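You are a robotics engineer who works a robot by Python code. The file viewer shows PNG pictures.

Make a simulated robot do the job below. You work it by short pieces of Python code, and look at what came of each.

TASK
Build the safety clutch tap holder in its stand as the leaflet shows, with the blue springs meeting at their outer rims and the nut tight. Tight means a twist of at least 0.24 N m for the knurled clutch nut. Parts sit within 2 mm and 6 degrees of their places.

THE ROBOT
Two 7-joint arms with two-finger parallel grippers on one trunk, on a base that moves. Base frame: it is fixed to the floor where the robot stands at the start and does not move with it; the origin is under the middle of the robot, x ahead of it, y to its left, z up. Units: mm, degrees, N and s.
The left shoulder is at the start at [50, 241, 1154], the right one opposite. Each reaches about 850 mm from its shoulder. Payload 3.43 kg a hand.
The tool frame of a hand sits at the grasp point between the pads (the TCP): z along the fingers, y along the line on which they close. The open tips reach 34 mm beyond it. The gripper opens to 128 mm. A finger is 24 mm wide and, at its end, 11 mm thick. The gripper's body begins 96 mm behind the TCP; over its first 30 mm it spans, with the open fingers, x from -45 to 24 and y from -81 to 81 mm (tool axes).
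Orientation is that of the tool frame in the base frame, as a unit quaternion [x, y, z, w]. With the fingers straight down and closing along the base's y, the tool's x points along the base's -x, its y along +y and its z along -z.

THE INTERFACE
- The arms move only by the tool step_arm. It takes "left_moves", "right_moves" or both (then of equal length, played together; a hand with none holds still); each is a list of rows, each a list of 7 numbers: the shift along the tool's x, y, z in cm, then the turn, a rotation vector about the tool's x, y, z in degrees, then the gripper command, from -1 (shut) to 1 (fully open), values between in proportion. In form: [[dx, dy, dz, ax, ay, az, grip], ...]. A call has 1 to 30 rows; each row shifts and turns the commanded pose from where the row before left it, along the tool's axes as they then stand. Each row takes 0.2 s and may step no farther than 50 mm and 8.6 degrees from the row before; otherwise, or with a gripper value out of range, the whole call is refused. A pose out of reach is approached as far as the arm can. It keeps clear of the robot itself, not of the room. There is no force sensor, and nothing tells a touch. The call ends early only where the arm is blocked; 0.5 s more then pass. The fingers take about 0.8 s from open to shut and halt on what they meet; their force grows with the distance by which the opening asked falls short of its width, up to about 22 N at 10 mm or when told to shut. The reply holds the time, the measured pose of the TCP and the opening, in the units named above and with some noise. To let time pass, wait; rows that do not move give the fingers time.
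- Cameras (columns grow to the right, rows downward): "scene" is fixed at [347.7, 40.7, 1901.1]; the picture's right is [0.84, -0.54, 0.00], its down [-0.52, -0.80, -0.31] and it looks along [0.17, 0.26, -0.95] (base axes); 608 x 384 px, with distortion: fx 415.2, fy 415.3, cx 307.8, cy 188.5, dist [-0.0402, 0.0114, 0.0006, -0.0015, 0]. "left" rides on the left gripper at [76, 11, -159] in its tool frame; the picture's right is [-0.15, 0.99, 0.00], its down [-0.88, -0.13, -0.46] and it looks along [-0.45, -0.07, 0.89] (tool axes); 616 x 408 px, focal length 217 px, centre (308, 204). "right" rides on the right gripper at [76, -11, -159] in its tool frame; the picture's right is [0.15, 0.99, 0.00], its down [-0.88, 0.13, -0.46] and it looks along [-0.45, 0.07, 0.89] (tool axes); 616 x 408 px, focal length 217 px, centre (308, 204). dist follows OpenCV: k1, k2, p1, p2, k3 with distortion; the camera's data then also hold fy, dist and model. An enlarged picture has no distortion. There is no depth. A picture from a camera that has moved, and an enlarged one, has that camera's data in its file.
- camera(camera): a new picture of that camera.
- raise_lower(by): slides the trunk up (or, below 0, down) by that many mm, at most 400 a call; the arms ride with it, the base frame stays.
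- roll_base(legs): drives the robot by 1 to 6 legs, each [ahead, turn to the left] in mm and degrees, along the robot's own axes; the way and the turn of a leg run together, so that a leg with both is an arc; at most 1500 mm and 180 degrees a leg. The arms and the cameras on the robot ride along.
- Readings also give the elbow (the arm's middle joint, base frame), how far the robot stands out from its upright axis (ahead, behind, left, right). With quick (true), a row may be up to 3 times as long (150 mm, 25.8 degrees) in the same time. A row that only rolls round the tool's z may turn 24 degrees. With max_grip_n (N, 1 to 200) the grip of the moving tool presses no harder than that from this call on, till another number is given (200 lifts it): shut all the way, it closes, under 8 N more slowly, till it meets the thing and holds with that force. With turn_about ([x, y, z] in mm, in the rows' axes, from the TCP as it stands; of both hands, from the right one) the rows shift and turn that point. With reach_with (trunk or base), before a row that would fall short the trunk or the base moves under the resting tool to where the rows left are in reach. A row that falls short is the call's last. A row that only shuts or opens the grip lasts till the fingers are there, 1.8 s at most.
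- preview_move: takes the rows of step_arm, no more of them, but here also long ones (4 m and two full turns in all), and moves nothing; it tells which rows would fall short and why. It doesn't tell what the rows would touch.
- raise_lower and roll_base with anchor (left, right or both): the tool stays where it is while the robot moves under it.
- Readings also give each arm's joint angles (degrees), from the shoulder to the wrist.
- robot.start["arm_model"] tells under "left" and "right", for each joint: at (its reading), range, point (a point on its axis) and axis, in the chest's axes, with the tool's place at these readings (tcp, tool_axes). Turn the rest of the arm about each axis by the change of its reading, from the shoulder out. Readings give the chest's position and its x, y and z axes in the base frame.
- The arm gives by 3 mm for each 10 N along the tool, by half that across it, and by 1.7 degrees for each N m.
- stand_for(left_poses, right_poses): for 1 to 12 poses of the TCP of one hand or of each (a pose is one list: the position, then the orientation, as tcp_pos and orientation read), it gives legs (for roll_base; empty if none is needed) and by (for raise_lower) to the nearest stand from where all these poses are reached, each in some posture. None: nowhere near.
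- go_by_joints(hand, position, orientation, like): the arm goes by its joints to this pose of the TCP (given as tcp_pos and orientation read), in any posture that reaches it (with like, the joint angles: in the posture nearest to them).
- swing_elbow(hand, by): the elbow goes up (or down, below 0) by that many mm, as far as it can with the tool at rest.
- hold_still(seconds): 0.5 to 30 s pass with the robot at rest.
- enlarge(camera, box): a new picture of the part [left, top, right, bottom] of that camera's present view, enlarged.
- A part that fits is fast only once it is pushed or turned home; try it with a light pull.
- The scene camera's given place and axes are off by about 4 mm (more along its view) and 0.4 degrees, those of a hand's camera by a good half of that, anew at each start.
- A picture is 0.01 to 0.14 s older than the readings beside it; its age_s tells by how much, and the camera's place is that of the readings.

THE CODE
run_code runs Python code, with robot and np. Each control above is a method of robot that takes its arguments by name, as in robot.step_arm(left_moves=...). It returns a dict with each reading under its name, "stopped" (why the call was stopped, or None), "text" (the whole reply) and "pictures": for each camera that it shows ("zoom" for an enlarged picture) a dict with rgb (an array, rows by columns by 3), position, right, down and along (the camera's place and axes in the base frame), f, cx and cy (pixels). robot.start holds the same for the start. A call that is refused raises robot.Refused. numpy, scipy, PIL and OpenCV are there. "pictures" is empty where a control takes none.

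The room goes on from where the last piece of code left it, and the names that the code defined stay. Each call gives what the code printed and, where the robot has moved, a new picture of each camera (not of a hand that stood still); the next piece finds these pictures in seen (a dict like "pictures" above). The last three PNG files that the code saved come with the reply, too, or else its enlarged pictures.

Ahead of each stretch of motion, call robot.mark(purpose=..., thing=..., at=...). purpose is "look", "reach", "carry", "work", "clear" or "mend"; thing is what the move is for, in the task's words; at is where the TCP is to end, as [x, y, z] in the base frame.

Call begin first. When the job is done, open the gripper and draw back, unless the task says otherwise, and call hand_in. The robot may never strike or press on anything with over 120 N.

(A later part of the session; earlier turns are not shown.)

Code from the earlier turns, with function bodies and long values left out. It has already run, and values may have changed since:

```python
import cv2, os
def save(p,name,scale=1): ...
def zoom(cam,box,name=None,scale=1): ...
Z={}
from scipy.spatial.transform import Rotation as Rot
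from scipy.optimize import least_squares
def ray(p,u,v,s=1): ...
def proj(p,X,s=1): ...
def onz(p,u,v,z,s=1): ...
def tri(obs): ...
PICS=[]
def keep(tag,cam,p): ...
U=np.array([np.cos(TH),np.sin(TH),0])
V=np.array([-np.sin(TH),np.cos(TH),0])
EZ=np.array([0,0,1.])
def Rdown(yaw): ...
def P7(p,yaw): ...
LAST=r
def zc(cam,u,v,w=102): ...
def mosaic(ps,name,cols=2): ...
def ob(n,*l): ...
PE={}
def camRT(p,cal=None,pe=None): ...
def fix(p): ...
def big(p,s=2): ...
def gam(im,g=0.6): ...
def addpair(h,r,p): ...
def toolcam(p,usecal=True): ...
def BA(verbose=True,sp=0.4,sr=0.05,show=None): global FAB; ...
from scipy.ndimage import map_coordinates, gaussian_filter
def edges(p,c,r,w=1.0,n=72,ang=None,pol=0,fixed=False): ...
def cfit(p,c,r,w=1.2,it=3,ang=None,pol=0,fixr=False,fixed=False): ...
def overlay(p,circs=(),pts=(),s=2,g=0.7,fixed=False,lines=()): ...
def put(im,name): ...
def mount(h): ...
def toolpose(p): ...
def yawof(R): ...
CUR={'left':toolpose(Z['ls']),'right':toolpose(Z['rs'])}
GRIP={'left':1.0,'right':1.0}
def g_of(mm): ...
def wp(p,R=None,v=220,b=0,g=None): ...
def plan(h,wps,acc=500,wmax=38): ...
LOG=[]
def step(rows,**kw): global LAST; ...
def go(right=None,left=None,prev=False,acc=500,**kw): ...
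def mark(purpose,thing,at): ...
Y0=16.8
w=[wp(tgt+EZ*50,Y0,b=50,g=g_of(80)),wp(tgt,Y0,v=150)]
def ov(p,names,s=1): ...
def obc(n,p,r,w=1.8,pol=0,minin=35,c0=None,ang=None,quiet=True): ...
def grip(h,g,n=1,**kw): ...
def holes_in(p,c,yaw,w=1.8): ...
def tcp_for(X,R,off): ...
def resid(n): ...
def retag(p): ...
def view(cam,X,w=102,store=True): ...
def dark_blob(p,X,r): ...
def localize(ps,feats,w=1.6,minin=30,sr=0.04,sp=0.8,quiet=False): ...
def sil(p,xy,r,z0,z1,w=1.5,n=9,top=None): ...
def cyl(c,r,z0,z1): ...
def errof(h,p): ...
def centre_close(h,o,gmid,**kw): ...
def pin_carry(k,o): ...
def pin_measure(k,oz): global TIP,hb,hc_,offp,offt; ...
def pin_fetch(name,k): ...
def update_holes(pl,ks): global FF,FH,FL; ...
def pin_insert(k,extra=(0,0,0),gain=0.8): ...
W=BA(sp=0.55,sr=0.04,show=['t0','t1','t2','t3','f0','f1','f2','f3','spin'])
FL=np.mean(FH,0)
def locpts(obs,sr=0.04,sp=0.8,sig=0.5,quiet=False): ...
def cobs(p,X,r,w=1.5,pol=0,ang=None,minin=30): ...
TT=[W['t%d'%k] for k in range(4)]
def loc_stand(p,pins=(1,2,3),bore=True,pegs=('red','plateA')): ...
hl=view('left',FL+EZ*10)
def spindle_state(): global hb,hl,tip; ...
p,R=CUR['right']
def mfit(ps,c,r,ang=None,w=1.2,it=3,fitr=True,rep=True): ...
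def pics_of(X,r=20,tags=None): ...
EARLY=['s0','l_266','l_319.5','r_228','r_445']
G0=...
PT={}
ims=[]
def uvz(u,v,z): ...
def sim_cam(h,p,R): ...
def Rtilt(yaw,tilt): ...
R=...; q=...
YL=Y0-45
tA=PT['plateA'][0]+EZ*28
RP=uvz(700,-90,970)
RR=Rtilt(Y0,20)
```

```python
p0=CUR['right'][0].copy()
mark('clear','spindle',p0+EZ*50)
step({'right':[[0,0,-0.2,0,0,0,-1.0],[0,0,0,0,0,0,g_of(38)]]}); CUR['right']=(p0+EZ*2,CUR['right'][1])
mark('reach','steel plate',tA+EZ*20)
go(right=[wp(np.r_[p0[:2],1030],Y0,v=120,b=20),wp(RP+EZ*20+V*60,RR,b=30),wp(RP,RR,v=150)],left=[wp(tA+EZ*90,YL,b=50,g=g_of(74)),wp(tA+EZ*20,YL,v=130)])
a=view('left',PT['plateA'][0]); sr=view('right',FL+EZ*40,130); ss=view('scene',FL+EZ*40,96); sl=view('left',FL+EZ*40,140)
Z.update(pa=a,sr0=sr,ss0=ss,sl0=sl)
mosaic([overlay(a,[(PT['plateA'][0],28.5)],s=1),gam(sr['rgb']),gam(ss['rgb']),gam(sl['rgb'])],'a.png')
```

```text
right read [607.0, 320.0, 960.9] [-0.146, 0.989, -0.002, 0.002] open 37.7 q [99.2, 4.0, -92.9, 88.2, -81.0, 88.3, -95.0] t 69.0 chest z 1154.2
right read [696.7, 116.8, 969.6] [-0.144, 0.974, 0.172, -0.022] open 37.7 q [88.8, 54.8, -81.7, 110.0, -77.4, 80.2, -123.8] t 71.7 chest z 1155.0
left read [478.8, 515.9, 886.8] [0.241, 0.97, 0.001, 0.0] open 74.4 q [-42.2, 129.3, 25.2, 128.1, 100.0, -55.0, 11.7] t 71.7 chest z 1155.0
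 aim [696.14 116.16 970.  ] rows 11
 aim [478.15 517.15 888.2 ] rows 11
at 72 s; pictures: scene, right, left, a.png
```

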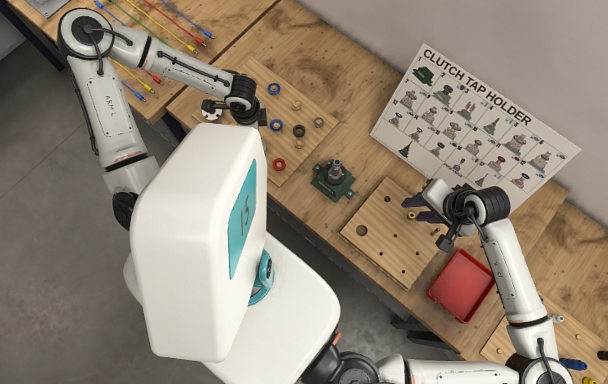

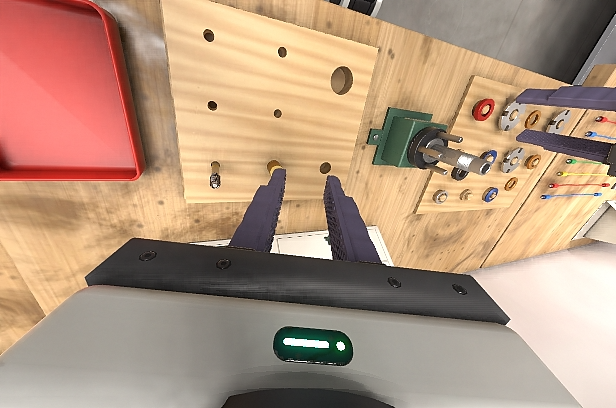

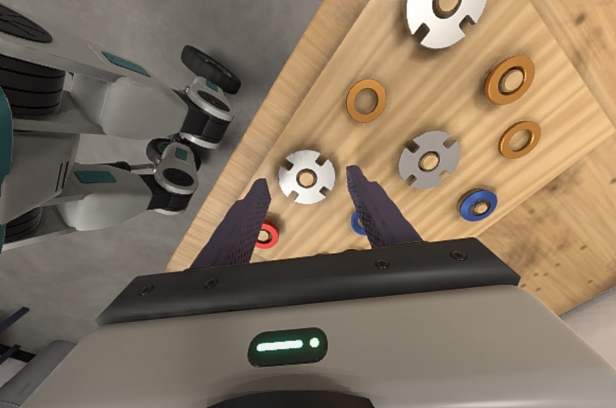

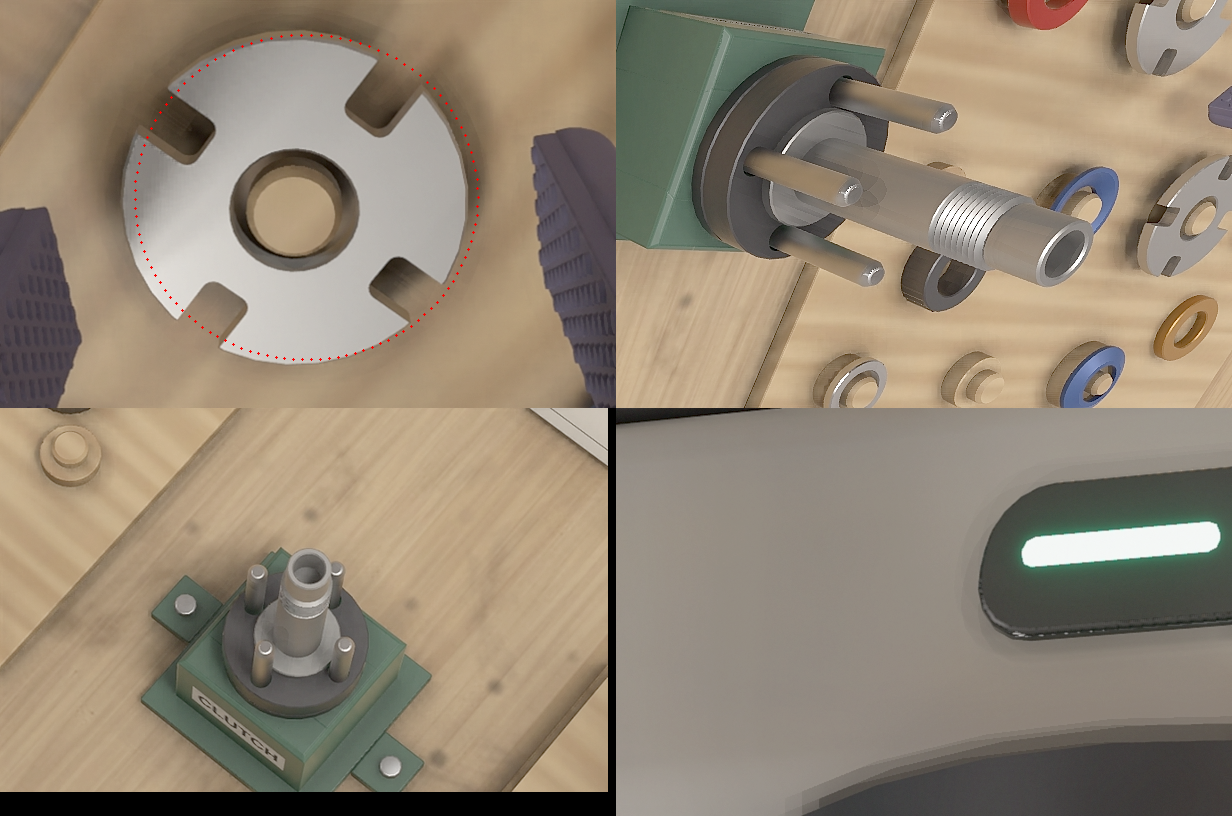

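```python
def far_ang(p,c,span=100,n=48):
    d=np.asarray(c)[:2]-fix(p)['position'][:2]; a0=np.degrees(np.arctan2(d[1],d[0])); return a0+np.linspace(-span,span,n)
PEG={n:W[n].copy() for n in ['plateA','plateB','plateC','red','orP','sprA','sprB']}
tl={n:view('left',PT[n][0]) for n in ['orA','plateB','orP','sprB','orB','plateC']}; tl['plateA']=a
o_=[]
for n,p in tl.items():
    if n in PEG:
        r0=4.8 if n=='sprB' else 7.0
        c,rr,e,k=cfit(p,PEG[n]+[-1,-1.5,0],r0,w=1.8); print(n,'peg',c-PEG[n],rr,e,k)
    c,rr,e,k=cfit(p,PT[n][0]+[-1,-1.5,0],PT[n][1],w=2); print(n,'rim',c-PT[n][0],rr,e,k)
    if k>35 and n!='plateC': o_.append((p,PT[n][0],*proj(fix(p),c)))
locpts(o_,sp=1.2,sr=0.06,sig=1)
tp,tR=toolpose(a); print(tp,tp-CUR['left'][0],tR.apply([0,0,100]))
fz=zc('left',306,182,130); fz=dict(fz,cam='left'); q=toolcam(fz)
im=np.ascontiguousarray(gam(big(fz)))
for sx in (1,-1):
    for sy in (1,-1):
        u,v=proj(q,[sx*11.57,sy*(74.4/2+0.6),34],2); cv2.drawMarker(im,(int(u),int(v)),(255,0,0),cv2.MARKER_CROSS,14,1)
put(im,'a.png')
mosaic([overlay(p,[(PT[n][0],PT[n][1])],s=1) for n,p in tl.items() if n!='plateC'],'b.png',3)
```

```text
orA rim [-0.76 -2.    0.  ] 17.32 0.028 57
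plateB peg [-0.76 -1.7   0.  ] 7.94 0.023 64
plateB rim [-0.8  -1.66  0.  ] 28.9 0.113 39
orP peg [-0.53 -2.6   0.  ] 7.96 0.032 61
orP rim [-0.62 -1.82  0.  ] 17.74 0.03 53
sprB peg [-0.81 -1.58  0.  ] 6.0 0.033 55
sprB rim [-0.14 -1.79  0.  ] 19.0 0.027 70
orB rim [-0.34 -1.72  0.  ] 17.79 0.035 67
plateC peg [-0.3  -0.76  0.  ] 6.78 0.017 27
plateC rim [-0.61 -1.79  0.  ] 28.49 0.05 31
plateA peg [ 0.06 -2.1   0.  ] 6.96 0.082 48
plateA rim [-0.57 -2.08  0.  ] 28.47 0.045 55
loc l_413.9_561.3_1045.8 6 [ 0.02  0.03 -0.    0.84  1.93 -0.35] res px [0.8 2.3 0.7 0.8 0.6 0.2]
[478.65 517.32 886.98] [ 0.5   0.17 -1.22] [  -0.07    0.48 -100.  ]
at 72 s; pictures: a.png, b.png
```

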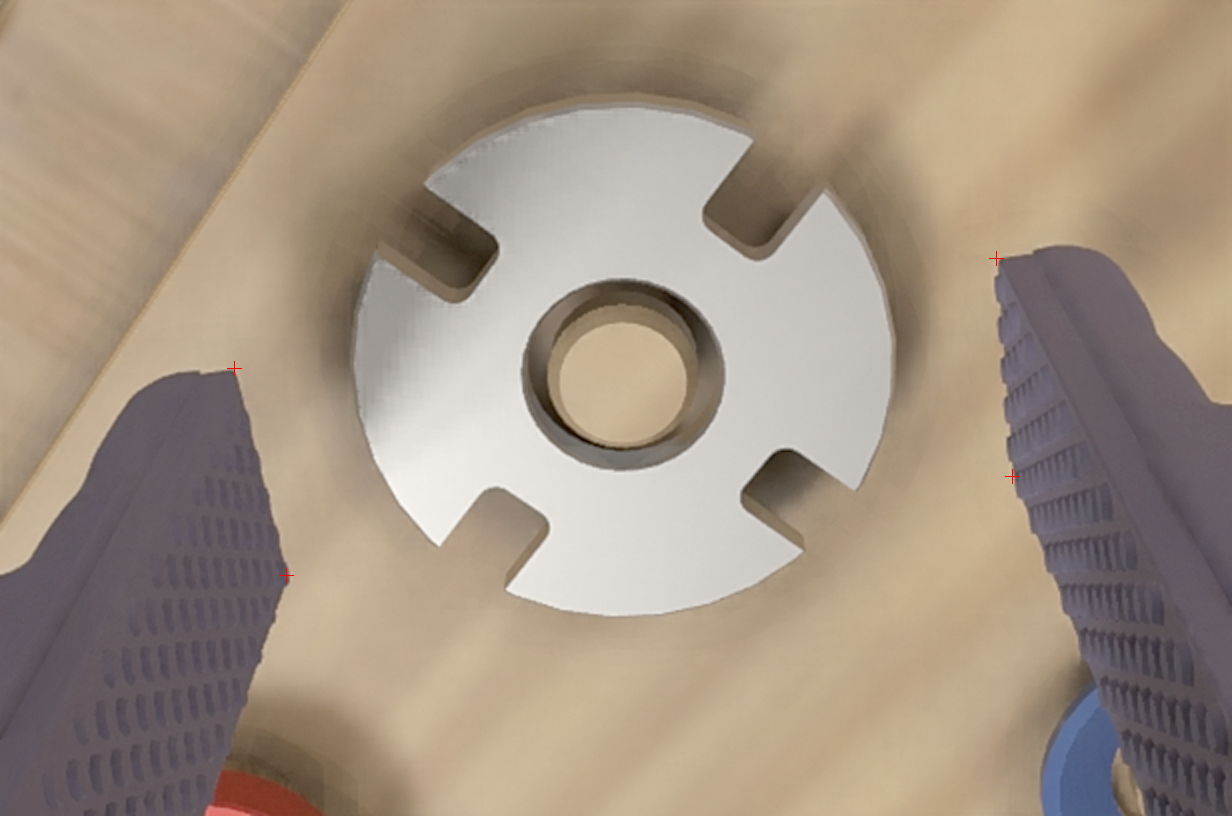

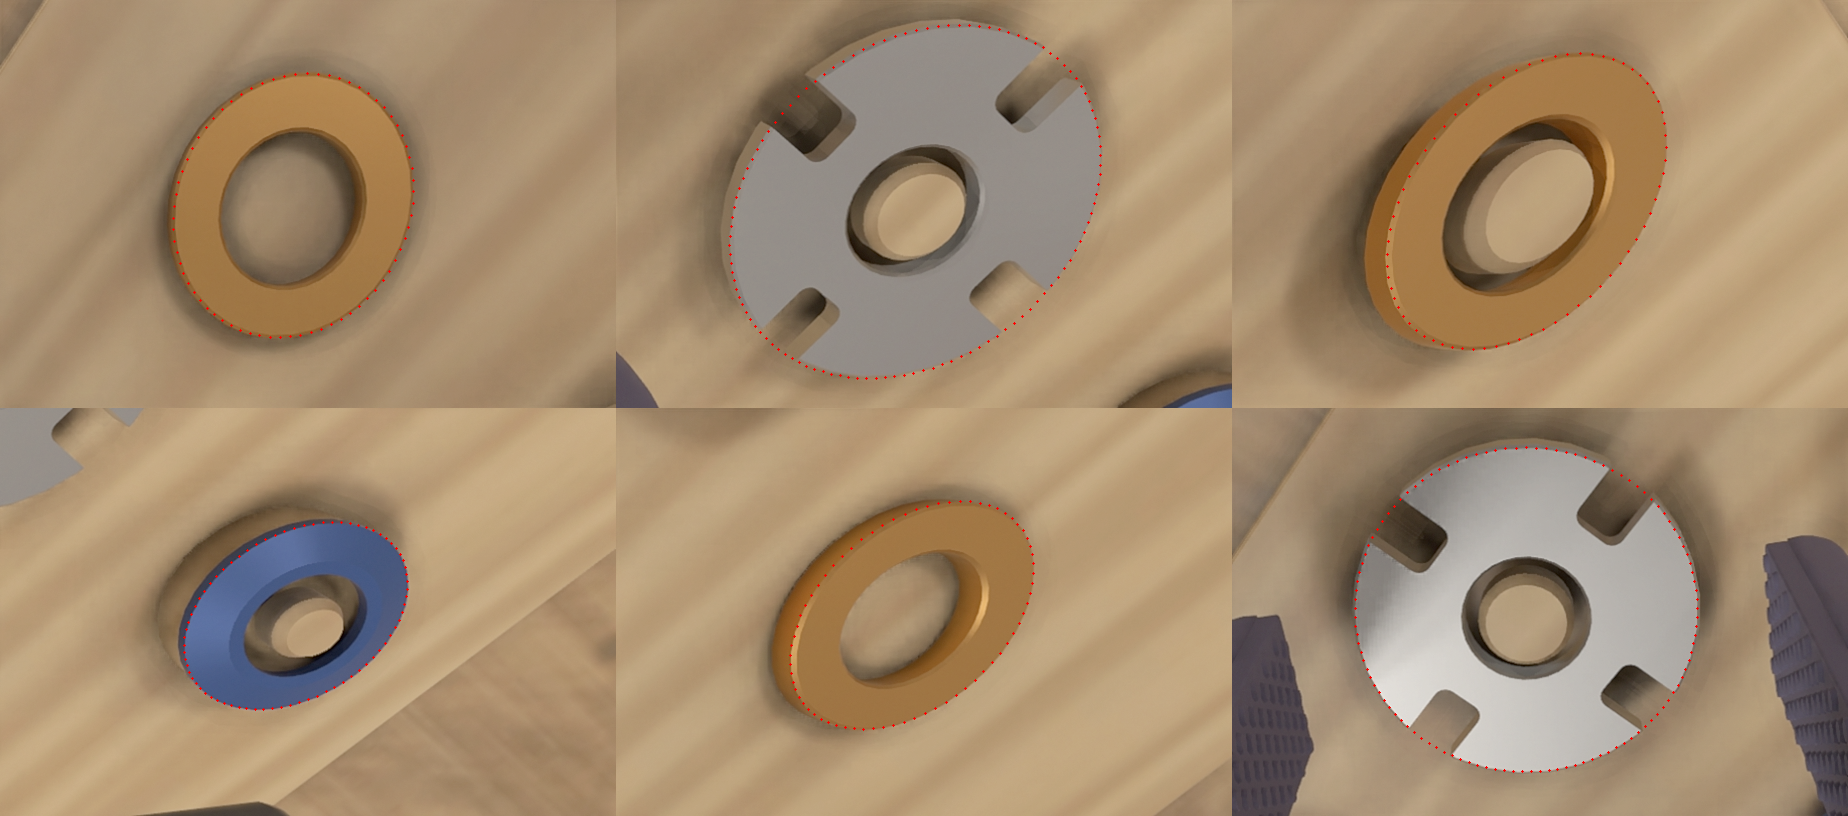

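```python
def sample(p,P,sig=0.7):
    im=gaussian_filter(p['rgb'].astype(float),(sig,sig,0)); uv=proj(fix(p),P)-0.5
    return np.stack([map_coordinates(im[...,k],[uv[...,1],uv[...,0]],order=1) for k in range(3)],-1)
def notch_yaw(p,c,y0=16.8,rng=8):
    best=[]; rs=np.linspace(20.5,27,10); ys=y0+np.arange(-rng,rng+.01,0.1)
    for hw in (4.5,4.6,4.7,4.8,4.9,5.0):
        A=np.radians(ys[:,None]+90*np.arange(4)); e=np.stack([np.cos(A),np.sin(A),0*A],-1); n=np.stack([-np.sin(A),np.cos(A),0*A],-1); sc=0
        for sg in (1,-1):
            P=lambda o: c+e[:,:,None]*rs[:,None]+n[:,:,None]*sg*o
            sc=sc+np.sqrt(np.linalg.norm(sample(p,P(hw+.15))-sample(p,P(hw-.15)),axis=-1)).sum((1,2))
        best.append((sc.max(),ys[sc.argmax()],hw))
    return max(best)[1:]
def zprofile(p,c,r,span=40,zs=np.arange(-14,3,0.1)):
    """edge strength of the near side of a rim at heights under c"""
    A=np.radians(far_ang(p,c,span,25)+180); e=np.stack([np.cos(A),np.sin(A),0*A],-1)
    P=np.asarray(c)+r*e[None]+zs[:,None,None]*EZ; v=sample(p,P); g=np.linalg.norm(np.gradient(v,axis=0),axis=-1).mean(1)
    from scipy.signal import find_peaks
    k,_=find_peaks(g,prominence=g.max()*0.08); return [(round(float(zs[i]),1),round(float(g[i]),1)) for i in k]
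for n in ['plateA','plateB']: 
    c=cfit(tl[n],PT[n][0],28.5,w=0.8)[0]; print(n,notch_yaw(tl[n],c),zprofile(tl[n],c,28.5,20), 'hole',cfit(tl[n],c,10.6,w=0.6))
for n in ['orP','orB']: print(n,zprofile(tl[n],PT[n][0],17.75),'hole',cfit(tl[n],PT[n][0],10.6,w=0.6))
# right camera at its waiting place
o_=cobs(sr,FL,29.75,w=2,ang=far_ang(sr,FL,60)+180,minin=20)
tr={n:view('right',PT[n][0]) for n in ['plateB','sprB','sprA','plateA','orB']}
for n in ['sprB','plateB','orB']:
    c,rr,e,k=cfit(tr[n],PT[n][0],PT[n][1],w=2.5,ang=far_ang(tr[n],PT[n][0],110),fixr=True); print(n,c-PT[n][0],e,k)
    if k>25: o_.append((tr[n],PT[n][0],*proj(fix(tr[n]),c)))
for n in ['screw2']: pass
print(len(o_)); locpts(o_,sig=1); PER=PE[sr['tag']].copy()
st=view('right',np.r_[FL[:2],955]); ss=view('scene',np.r_[FL[:2],955],96)
STOP,_,e=mfit([st,ss],np.r_[FL[:2],964.3],6.5,w=1.3,fitr=False); print('spindle top',STOP-FL,e,cfit(st,STOP,6.5,w=.5))
put(overlay(sr,[(FL,29.75),(FL+EZ*4,17.5),(STOP,6.5),(STOP,8.5)]+[(t,2.7) for t in TT]),'a.png')
```

```text
plateA (np.float64(16.699999999999974), 4.5) [(-6.4, 2.8), (0.4, 4.7)] hole (array([478.18, 517.13, 840.2 ]), 10.82, 0.012, 72)
plateB (np.float64(16.699999999999974), 4.5) [(-5.5, 3.5), (-1.5, 3.0), (-0.0, 0.9)] hole (array([534.74, 622.73, 840.5 ]), 10.4, 0.036, 54)
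orP [(-8.9, 1.6), (-4.1, 10.8), (-0.1, 11.9), (1.2, 5.4)] hole (array([510.38, 703.96, 840.6 ]), 10.38, 0.037, 53)
orB [(-4.4, 7.3), (0.1, 11.4), (1.2, 7.5)] hole (array([572.57, 704.18, 832.37]), 10.39, 0.027, 55)
sprB [-0.21  0.72  0.  ] 0.083 38
plateB [-0.49  1.05  0.  ] 0.103 31
orB [-0.43  1.33  0.  ] 0.088 34
4
loc r_643.7_31.2_1115.4 4 [-0.03 -0.01 -0.02 -0.07  0.42 -0.24] res px [1.  0.2 0.6 0.5]
spindle top [-0.25 -1.35 79.65] [0.18, 0.07] (array([604.79, 318.45, 964.71]), 6.53, 0.133, 26)
at 72 s; pictures: a.png
```

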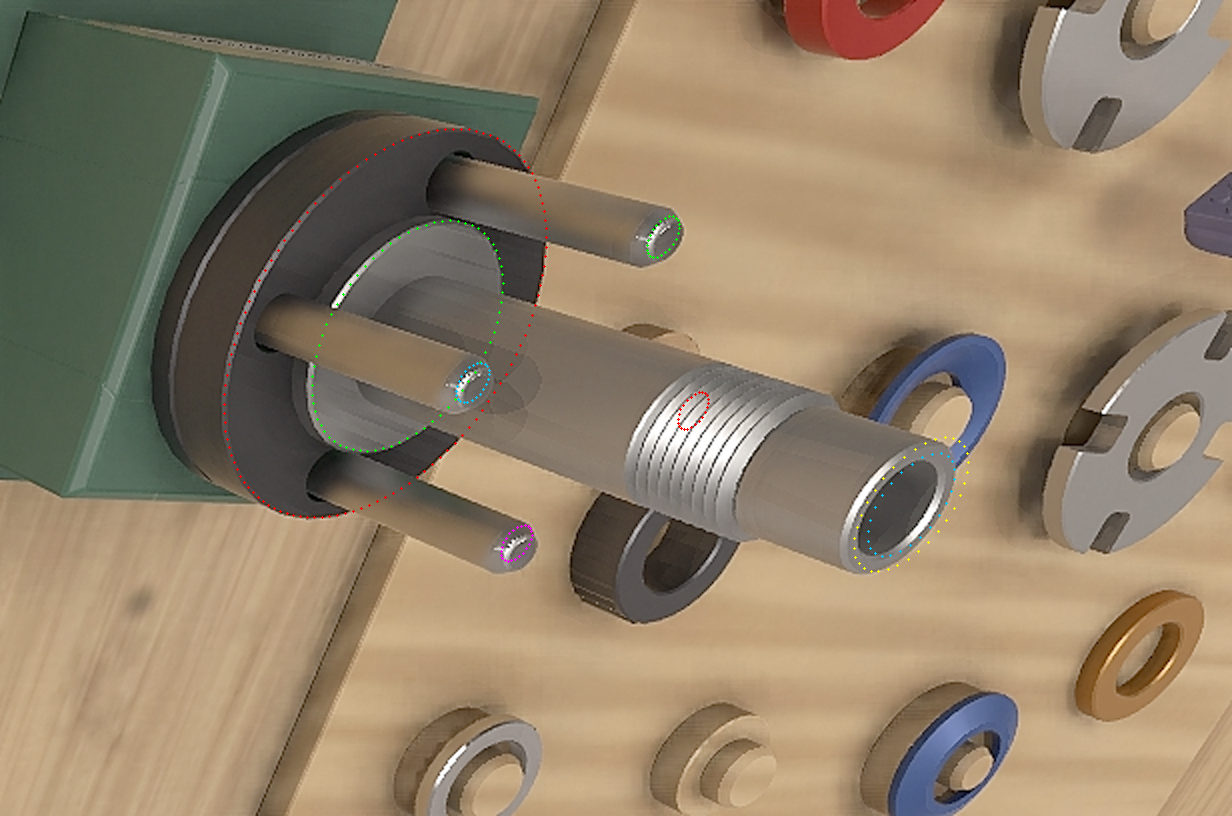

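```python
best=None
STOP,_,e=mfit([st,ss],np.r_[FL[0]-0.2,FL[1]-1.0,963.6],6.5,w=0.7,fitr=False); print('spindle top',STOP-FL,e,cfit(st,STOP,6.5,w=.4),cfit(ss,STOP,6.5,w=.5))
def notch_yaw(p,c,y0=16.8,rng=8,ks=(0,1,2,3)):
    best=[]; rs=np.linspace(20.5,27,10); ys=y0+np.arange(-rng,rng+.01,0.1)
    for hw in (4.3,4.4,4.5,4.6):
        A=np.radians(ys[:,None]+90*np.array(ks)); e=np.stack([np.cos(A),np.sin(A),0*A],-1); n=np.stack([-np.sin(A),np.cos(A),0*A],-1); sc=0
        for sg in (1,-1):
            P=lambda o: c+e[:,:,None]*rs[:,None]+n[:,:,None]*sg*o
            sc=sc+np.sqrt(np.linalg.norm(sample(p,P(hw+.15))-sample(p,P(hw-.15)),axis=-1)).sum((1,2))
        best.append((sc.max(),float(ys[sc.argmax()]),hw))
    return max(best)[1:]
cA=cfit(a,PT['plateA'][0],10.82,w=0.6)[0]; print(notch_yaw(a,cA))
tp,tR=toolpose(a); CUR['left']=(CUR['left'][0]+np.array([0.3,0.1,-0.8]),CUR['left'][1])
p,R=CUR['left']; t=p+(cA+EZ*27.3-tp)
mark('reach','steel plate',t); go(left=[wp(t,R,v=60,g=g_of(68))])
r=grip('left',-1)
def inhand(h,r0,zt,w=1.5,store=None):
    """centre of the held ring's hole edge, in the tool frame"""
    p=view(h,CUR[h][0]-EZ*zt); tp,tR=toolpose(p); c,rr,e,k=cfit(p,tp+tR.apply([0,0,zt]),r0,w=w); return p,tR.inv().apply(c-tp),rr,e,k
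pi_,o,rr,e,k=inhand('left',10.82,27.3); print(o,rr,e,k)
if 53<r['left_opening']<59:
    p0=CUR['left'][0].copy(); hov=np.r_[STOP[:2],STOP[2]+8+34]
    mark('carry','steel plate',hov)
    go(left=[wp(p0+EZ*12,R,v=50),wp(np.r_[p0[:2],1022],R,v=200,b=70),wp(hov+EZ*16,R,v=200,b=15),wp(hov,R,v=70)])
    hb=view('left',hov-EZ*40,110); hs=view('right',hov-EZ*40)
    put(gam(big(hb)),'a.png'); put(gam(big(hs)),'b.png')
```

```text
spindle top [ 0.06 -1.06 78.72] [0.25, 0.06] (array([605.96, 319.47, 963.77]), 6.57, 0.028, 57) (array([605.43, 319.08, 963.77]), 6.41, 0.054, 55)
(16.699999999999974, 4.5)
left read [477.3, 515.2, 867.1] [0.241, 0.97, 0.001, 0.0] open 68.0 q [-45.6, 130.3, 24.3, 127.8, 96.6, -52.1, 13.8] t 72.7 chest z 1155.0
 aim [477.97 517.06 867.92] rows 3
left read [477.1, 515.4, 867.1] [0.244, 0.97, 0.001, -0.001] open 57.1 q [-45.6, 130.1, 24.4, 127.7, 96.9, -52.2, 13.1] t 73.8 chest z 1155.0
[-1.43 -0.01 27.3 ] 10.87 0.014 72
left read [572.8, 369.6, 1020.8] [0.244, 0.97, 0.0, 0.001] open 57.1 q [-66.4, 146.7, 81.9, 110.1, 110.0, -88.1, 28.8] t 76.5 chest z 1154.3
 aim [ 605.47  319.17 1005.77] rows 13
at 76 s; pictures: scene, left, a.png, b.png
```

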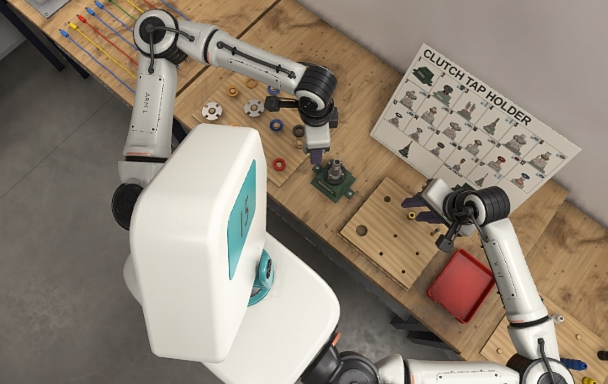

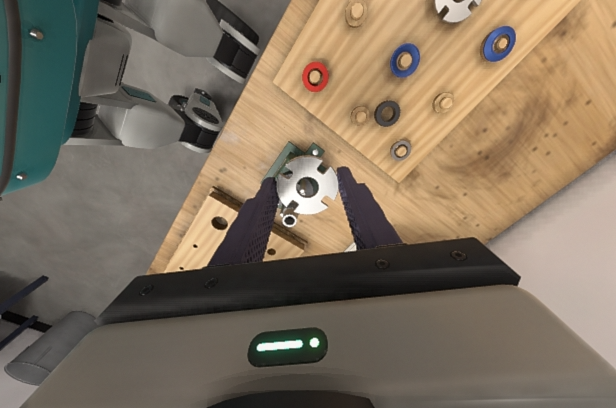

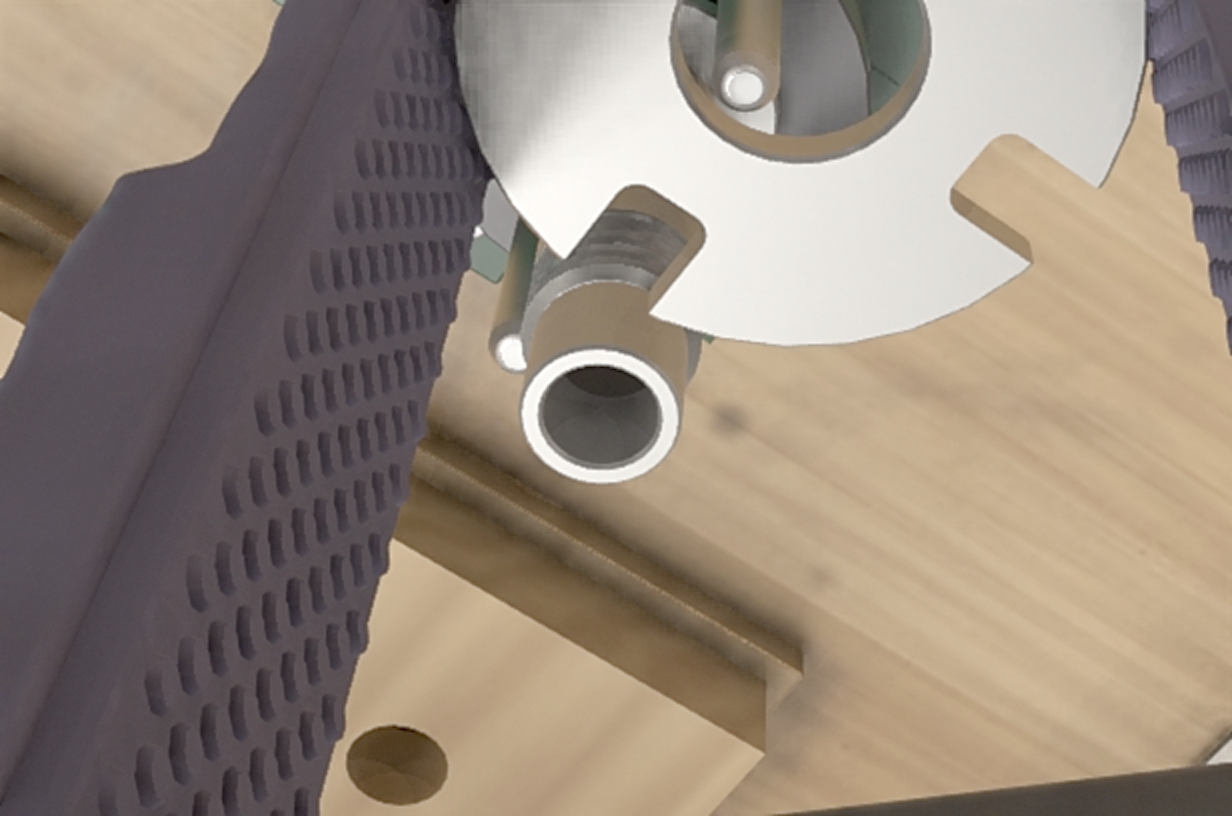

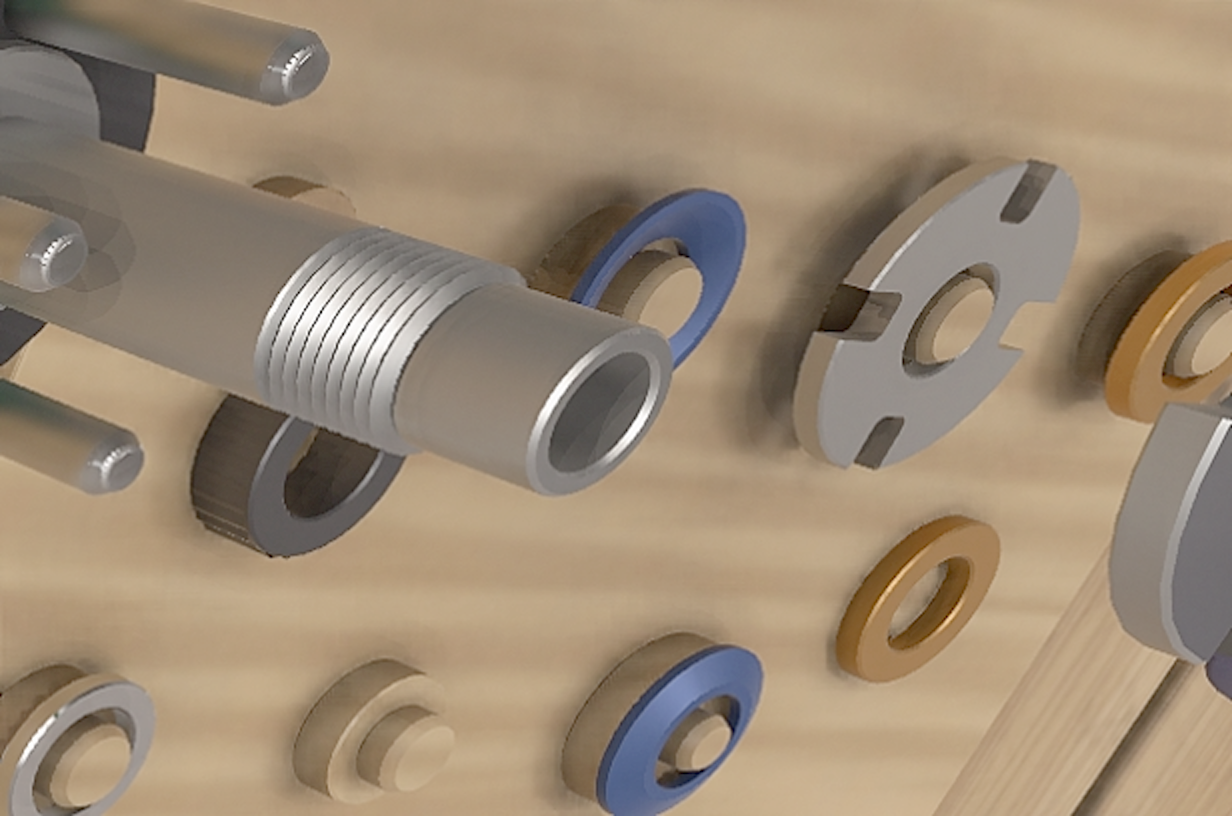

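```python
print(LAST['text'])
AM=robot.start['arm_model']
def fk(h,q,r=None,full=False):
    m=AM[h]; R=Rot.identity(); t=np.zeros(3); pts=[]
    for i in range(7):
        a=np.array(m['axis'][i]); c=np.array(m['point'][i]); pts.append(R.apply(c)+t)
        Ri=Rot.from_rotvec(a/np.linalg.norm(a)*np.radians(q[i]-m['at'][i])); t=R.apply(c-Ri.apply(c))+t; R=R*Ri
    p=R.apply(m['tcp'])+t; Rt=R*Rot.from_matrix(np.array(m['tool_axes']).T)
    r=r or LAST; C=Rot.from_matrix(np.array(r['chest axes']).T); o=np.array(r['chest position'])
    if full: return C.apply(p)+o,C*Rt,C.apply(np.array(pts))+o
    return C.apply(p)+o,C*Rt
q0=np.array(LAST['left_joint angles']); print(fk('left',q0)[0],LAST['left_tcp_pos'],fk('left',q0,full=True)[2][3],LAST['left_elbow'])
def ik(h,p,R,qi,elbow_z=None):
    lo,hi=np.array(AM[h]['range']).T
    def f(q):
        a,b,pts=fk(h,q,full=True); out=[a-p,(b*R.inv()).as_rotvec(degrees=True)*3,(q-qi)*1e-3]
        if elbow_z is not None: out.append([(pts[3][2]-elbow_z)*0.1])
        return np.concatenate(out)
    s=least_squares(f,np.clip(qi,lo+1e-3,hi-1e-3),bounds=(lo,hi)); return s.x,np.abs(s.fun[:6]).max()
qi=np.array([95,30,-90,100,100,-90,30.])
for n,P in [('stand hi',np.r_[FL[:2],1010]),('stand lo',np.r_[FL[:2],921]),('plateB',PT['plateB'][0]+EZ*28),('plateC',PT['plateC'][0]+EZ*28),('orP',PT['orP'][0]+EZ*28),('orA',PT['orA'][0]+EZ*30),('red',PT['red'][0]+EZ*28)]:
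    for ez in (1080,1150,1220):
        q,e=ik('left',P,Rdown(YL),qi,ez); print(n,ez,q.round(0),round(e,2),fk('left',q,full=True)[2][3].round(0))
```

```text
time: 76.5
left_tcp_pos: [572.8, 369.6, 1020.8]
left_orientation: [0.244, 0.97, 0.0, 0.001]
left_opening: 57.1
left_joint angles: [-66.4, 146.7, 81.9, 110.1, 110.0, -88.1, 28.8]
left_elbow: [392.9, 610.6, 1259.3]
left hand out of reach, approached as far as the arm can: row 10 (row 10: joint 1, 2 at its end (1 is at the shoulder); short by 9.0 mm and 0.0 degrees)
right_tcp_pos: [696.2, 116.6, 970.6]
right_orientation: [-0.144, 0.974, 0.172, -0.023]
right_opening: 37.7
right_joint angles: [90.3, 54.9, -83.3, 110.0, -76.7, 79.7, -123.8]
right_elbow: [615.5, -242.9, 1156.8]
left joints allow a turn about the tool's z of: [200.0, -140.0]
trunk travel left (down, up): [-325.0, 76.0]
robot x, y, heading: [232.8, 142.2, 17.9]
stands out: [479.0, 280.0, 456.0, 547.0]
chest position: [231.4, 143.9, 1154.3]
chest axes: [[0.9509, 0.3096, 0.0005], [-0.3096, 0.9509, -0.0002], [-0.0005, 0.0, 1.0]]
[ 572.89  370.3  1021.28] [572.8, 369.6, 1020.8] [ 393.01  611.73 1259.83] [392.9, 610.6, 1259.3]
stand hi 1080 [  82.   18.  -63.  102.   86. -115.   35.] 0.52 [ 465.  555. 1119.]
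stand hi 1150 [  88.   20.  -71.  101.   92. -109.   35.] 0.0 [ 460.  565. 1150.]
stand hi 1220 [103.  23. -88. 101. 103. -94.  33.] 0.0 [ 445.  573. 1220.]
stand lo 1080 [  74.   21.  -72.  104.   78. -106.   33.] 0.0 [ 449.  565. 1080.]
stand lo 1150 [ 89.  23. -88. 104.  89. -91.  35.] 0.0 [ 451.  578. 1150.]
stand lo 1220 [ 104.   22. -105.  104.  100.  -77.   33.] 0.0 [ 449.  569. 1220.]
plateB 1080 [ 56.  65. -56. 104.  77. -96. -12.] 0.0 [ 242.  688. 1080.]
plateB 1150 [ 89.  68. -98. 104.  88. -81. -10.] 0.0 [ 247.  696. 1150.]
plateB 1220 [ 119.   61. -137.  104.   99.  -67.  -11.] 0.0 [ 265.  686. 1220.]
plateC 1080 [ -1.  76.   1. 113.  77. -96. -24.] 0.0 [ 129.  681. 1080.]
plateC 1150 [ 79.  89. -89. 113.  86. -82. -22.] 0.0 [ 132.  691. 1150.]
plateC 1220 [ 136.   88. -147.  112.   88.  -80.  -22.] 1.0 [ 136.  692. 1160.]
orP 1080 [ 47.  69. -44.  95.  76. -96. -27.] 0.0 [ 211.  690. 1080.]
orP 1150 [ 89.  74. -98.  95.  89. -81. -25.] 0.0 [ 213.  699. 1150.]
orP 1220 [ 125.   66. -146.   95.  103.  -67.  -27.] 0.0 [ 233.  691. 1220.]
orA 1080 [ 27.  75. -31. 121.  77. -94.  -8.] 0.0 [ 166.  688. 1080.]
orA 1150 [  90.   81. -101.  121.   84.  -80.   -5.] 0.0 [ 174.  698. 1150.]
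orA 1220 [ 130.   75. -147.  121.   89.  -70.   -5.] 0.25 [ 188.  696. 1200.]
red 1080 [ 68.  52. -75. 128.  77. -96.  27.] 0.0 [ 317.  669. 1080.]
red 1150 [  90.   52. -100.  128.   84.  -82.   29.] 0.0 [ 327.  674. 1150.]
red 1220 [ 110.   47. -123.  128.   90.  -68.   30.] 0.0 [ 340.  660. 1220.]
at 76 s; pictures: none, as the robot has not moved
```

```python
P0=fk('left',q0)[0]
for P in [np.r_[FL[:2],1040],np.array([560,450,1050.]),np.array([540,520,1040.]),np.array([520,580,1040.]),np.array([480,640,1040.])]:
    for ez in (1140,1200):
        q1,e=ik('left',P,Rdown(YL),qi,ez)
        S=np.linspace(0,1,41); F=[fk('left',q0+(q1-q0)*s) for s in S]; X=np.array([f[0] for f in F]); tilt=[np.degrees(np.arccos(-f[1].apply([0,0,1])[2])) for f in F]
        d=P-P0; tt=np.clip((X-P0)@d/(d@d),0,1); dev=np.linalg.norm(X-P0-np.outer(tt,d),axis=1)
        print(P,ez,q1.round(0),round(e,2),'dev',dev.max().round(),'zmin',X[:,2].min().round(),'zmax',X[:,2].max().round(),'tilt',round(max(tilt)),'first',(X[2]-X[0]).round(),'far',X[dev.argmax()].round())
```

```text
[ 605.41  320.23 1040.  ] 1140 [  87.   18.  -64.  100.   92. -115.   35.] 0.11 dev 349.0 zmin 962.0 zmax 1085.0 tilt 29 first [ 5. 69. 18.] far [ 447.  695. 1041.]
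[ 605.41  320.23 1040.  ] 1200 [  98.   21.  -77.  100.  100. -104.   34.] 0.0 dev 335.0 zmin 980.0 zmax 1087.0 tilt 33 first [ 5. 68. 18.] far [ 459.  685. 1045.]
[ 560.  450. 1050.] 1140 [  88.   42.  -63.  110.   98. -115.   23.] 0.19 dev 263.0 zmin 1002.0 zmax 1096.0 tilt 18 first [ 2. 62. 17.] far [ 435.  681. 1062.]
[ 560.  450. 1050.] 1200 [ 100.   45.  -78.  110.  104. -106.   21.] 0.0 dev 256.0 zmin 1009.0 zmax 1096.0 tilt 21 first [ 3. 62. 17.] far [ 442.  676. 1061.]
[ 540.  520. 1040.] 1140 [  85.   54.  -60.  111.   97. -115.   11.] 0.08 dev 208.0 zmin 1008.0 zmax 1101.0 tilt 15 first [ 3. 58. 16.] far [ 424.  690. 1063.]
[ 540.  520. 1040.] 1200 [ 104.   57.  -84.  111.  103. -104.    9.] 0.0 dev 202.0 zmin 1009.0 zmax 1101.0 tilt 16 first [ 3. 60. 16.] far [ 430.  688. 1065.]
[ 520.  580. 1040.] 1140 [  84.   63.  -59.  109.   96. -115.    0.] 0.1 dev 167.0 zmin 1017.0 zmax 1110.0 tilt 17 first [ 3. 57. 16.] far [ 416.  705. 1075.]
[ 520.  580. 1040.] 1200 [ 108.   66.  -89.  109.  103. -104.   -2.] 0.0 dev 166.0 zmin 1012.0 zmax 1110.0 tilt 17 first [ 3. 59. 16.] far [ 415.  705. 1072.]
[ 480.  640. 1040.] 1140 [  80.   73.  -55.  108.   95. -115.  -11.] 0.11 dev 121.0 zmin 1021.0 zmax 1122.0 tilt 19 first [ 4. 53. 15.] far [ 402.  719. 1087.]
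[ 480.  640. 1040.] 1200 [ 121.   75. -103.  108.  103. -104.  -13.] 0.0 dev 132.0 zmin 1015.0 zmax 1125.0 tilt 20 first [ 4. 60. 17.] far [ 391.  726. 1088.]
at 76 s; pictures: none, as the robot has not moved
```

```python
P=np.array([520,580,1040.]); q1,e=ik('left',P,Rdown(YL),qi,1185); print(q1)
mark('mend','steel plate',P)
r=robot.go_by_joints(hand='left',position=[float(x) for x in P],orientation=[float(x) for x in Rdown(YL).as_quat()],like=[float(x) for x in q1]); LAST=r
print(r['text']); CUR['left']=(P.copy(),Rdown(YL))
pi_,o,rr,e,k=inhand('left',10.82,27.3); print(o,rr,e,k)
R=Rdown(YL); hov=np.r_[STOP[:2],STOP[2]+8+34]-R.apply([o[0],o[1],0])
w=[wp(hov+EZ*22,R,v=220,b=20),wp(hov,R,v=70)]
go(left=w,prev=True)
```

```text
[ 100.71   65.3   -80.25  108.56  100.83 -106.93   -0.98]
Traceback (most recent call last):
  File "code60", line 4, in <module>
    r=robot.go_by_joints(hand='left',position=[float(x) for x in P],orientation=[float(x) for x in Rdown(YL).as_quat()],like=[float(x) for x in q1]); LAST=r
Refused: it found no way there; nothing moved
at 76 s; pictures: scene
```

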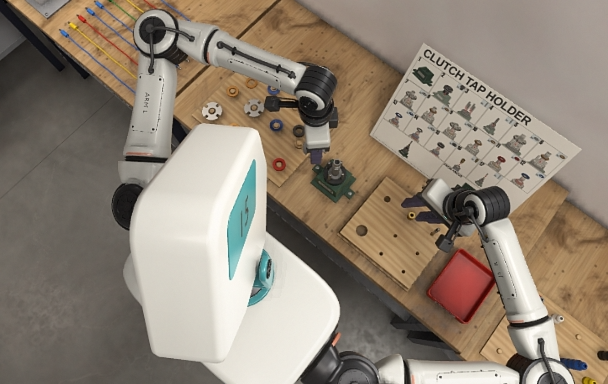

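```python
done=False
for P,ez in [(np.array([480,640,1040.]),1170),(np.array([450,680,1040.]),1140)]:
    q1,e=ik('left',P,Rdown(YL),qi,ez); print(P,q1,e)
    mark('mend','steel plate',P)
    try:
        r=robot.go_by_joints(hand='left',position=[float(x) for x in P],orientation=[float(x) for x in Rdown(YL).as_quat()],like=[float(x) for x in q1]); LAST=r
        print(r['text']); CUR['left']=(P.copy(),Rdown(YL)); done=True; break
    except robot.Refused as ex: print('refused',ex)
```

```text
[ 480.  640. 1040.] [  96.07   75.21  -74.2   107.65   98.44 -110.12  -12.08] 1.4026820076346387e-05
time: 82.3
left_tcp_pos: [480.6, 640.4, 1039.7]
left_orientation: [0.245, 0.97, 0.0, -0.001]
left_opening: 57.1
left_joint angles: [77.5, 72.5, -51.7, 107.5, 94.5, -116.3, -11.7]
left_elbow: [220.8, 701.6, 1141.3]
right_tcp_pos: [696.6, 116.6, 970.1]
right_orientation: [-0.144, 0.974, 0.172, -0.023]
right_opening: 37.7
right_joint angles: [90.3, 54.9, -83.3, 110.0, -76.7, 79.6, -123.8]
right_elbow: [615.5, -242.9, 1156.8]
trunk travel left (down, up): [-325.0, 76.0]
robot x, y, heading: [232.9, 142.3, 17.9]
stands out: [479.0, 280.0, 599.0, 547.0]
chest position: [231.9, 144.0, 1154.5]
chest axes: [[0.9509, 0.3096, -0.0001], [-0.3096, 0.9509, 0.0], [0.0001, 0.0, 1.0]]
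at 82 s; pictures: scene, left
```

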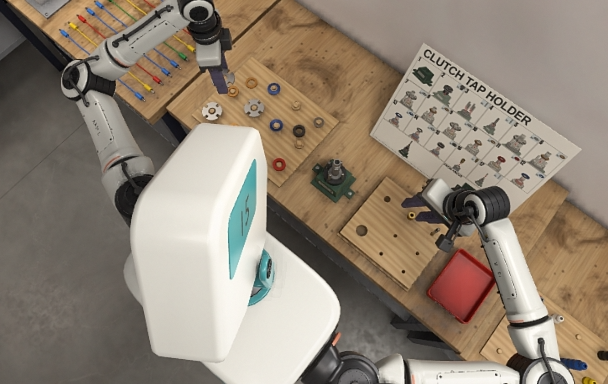

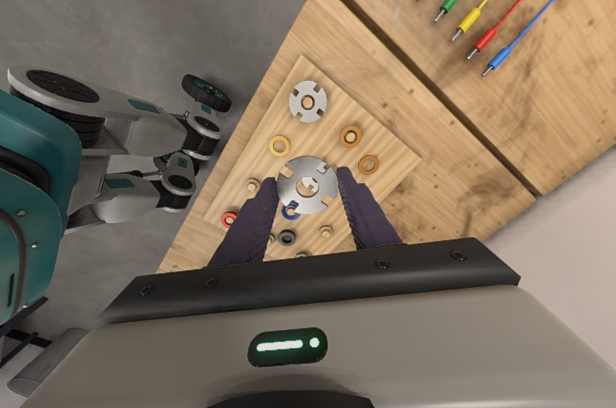

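```python
class Short(Exception): pass
def step(rows,**kw):
    global LAST
    n=max(len(r) for r in rows.values())
    full={h:r+[[0,0,0,0,0,0,r[-1][6]]]*(n-len(r)) for h,r in rows.items()}
    for i in range(0,n,30):
        r=robot.step_arm(**{h+'_moves':x[i:i+30] for h,x in full.items()},**kw); LAST=r
        odd=[l for l in r['text'].split('\n') if 'out of reach' in l or 'short' in l or 'blocked' in l]
        if r['stopped'] or odd: print('STOPPED',r['stopped'],r['text']); raise Short()
    for h in rows: GRIP[h]=full[h][-1][6]
    LOG.append({k:v for k,v in r.items() if k!='pictures'})
    for h in rows: print(h,'read',r[h+'_tcp_pos'],'open',r[h+'_opening'],'q',r[h+'_joint angles'],'t',r['time'],'chest z',r['chest position'][2])
    return r
def go(right=None,left=None,prev=False,acc=500,check=True,**kw):
    pl={h:plan(h,w,acc) for h,w in (('right',right),('left',left)) if w}
    if prev or check:
        n=max(len(x[0]) for x in pl.values())
        t=robot.preview_move(**{h+'_moves':(x[0]+[[0,0,0,0,0,0,x[2]]]*(n-len(x[0])))[:30] for h,x in pl.items()})['text']
        if prev: print(n,t); return
        if t!='every row is in reach': print('PREVIEW',t); raise Short()
    r=step({h:x[0] for h,x in pl.items()},**kw)
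    for h,x in pl.items(): CUR[h]=x[1]; print(' aim',x[1][0],'rows',len(x[0]))
    return r
pi_,o,rr,e,k=inhand('left',10.82,27.3); print(o,rr,e,k); OH=o.copy()
R=Rdown(YL); STOP=np.array([605.7,319.3,963.8]); hov=np.r_[STOP[:2],STOP[2]+8+34]-R.apply([o[0],o[1],0])
mark('carry','steel plate',hov)
go(left=[wp(hov+EZ*22,R,v=220,b=20),wp(hov,R,v=70)])
hb=view('left',hov-EZ*40,110); hs=view('right',hov-EZ*40)
put(gam(big(hb)),'a.png'); put(gam(big(hs)),'b.png')
```

```text
[-1.31 -0.03 27.3 ] 10.87 0.024 53
left read [604.9, 320.2, 1006.1] open 57.1 q [98.0, 22.6, -82.9, 101.8, 99.4, -98.5, 34.0] t 85.2 chest z 1152.9
 aim [ 604.56  319.94 1005.8 ] rows 12
at 85 s; pictures: scene, left, a.png, b.png
```

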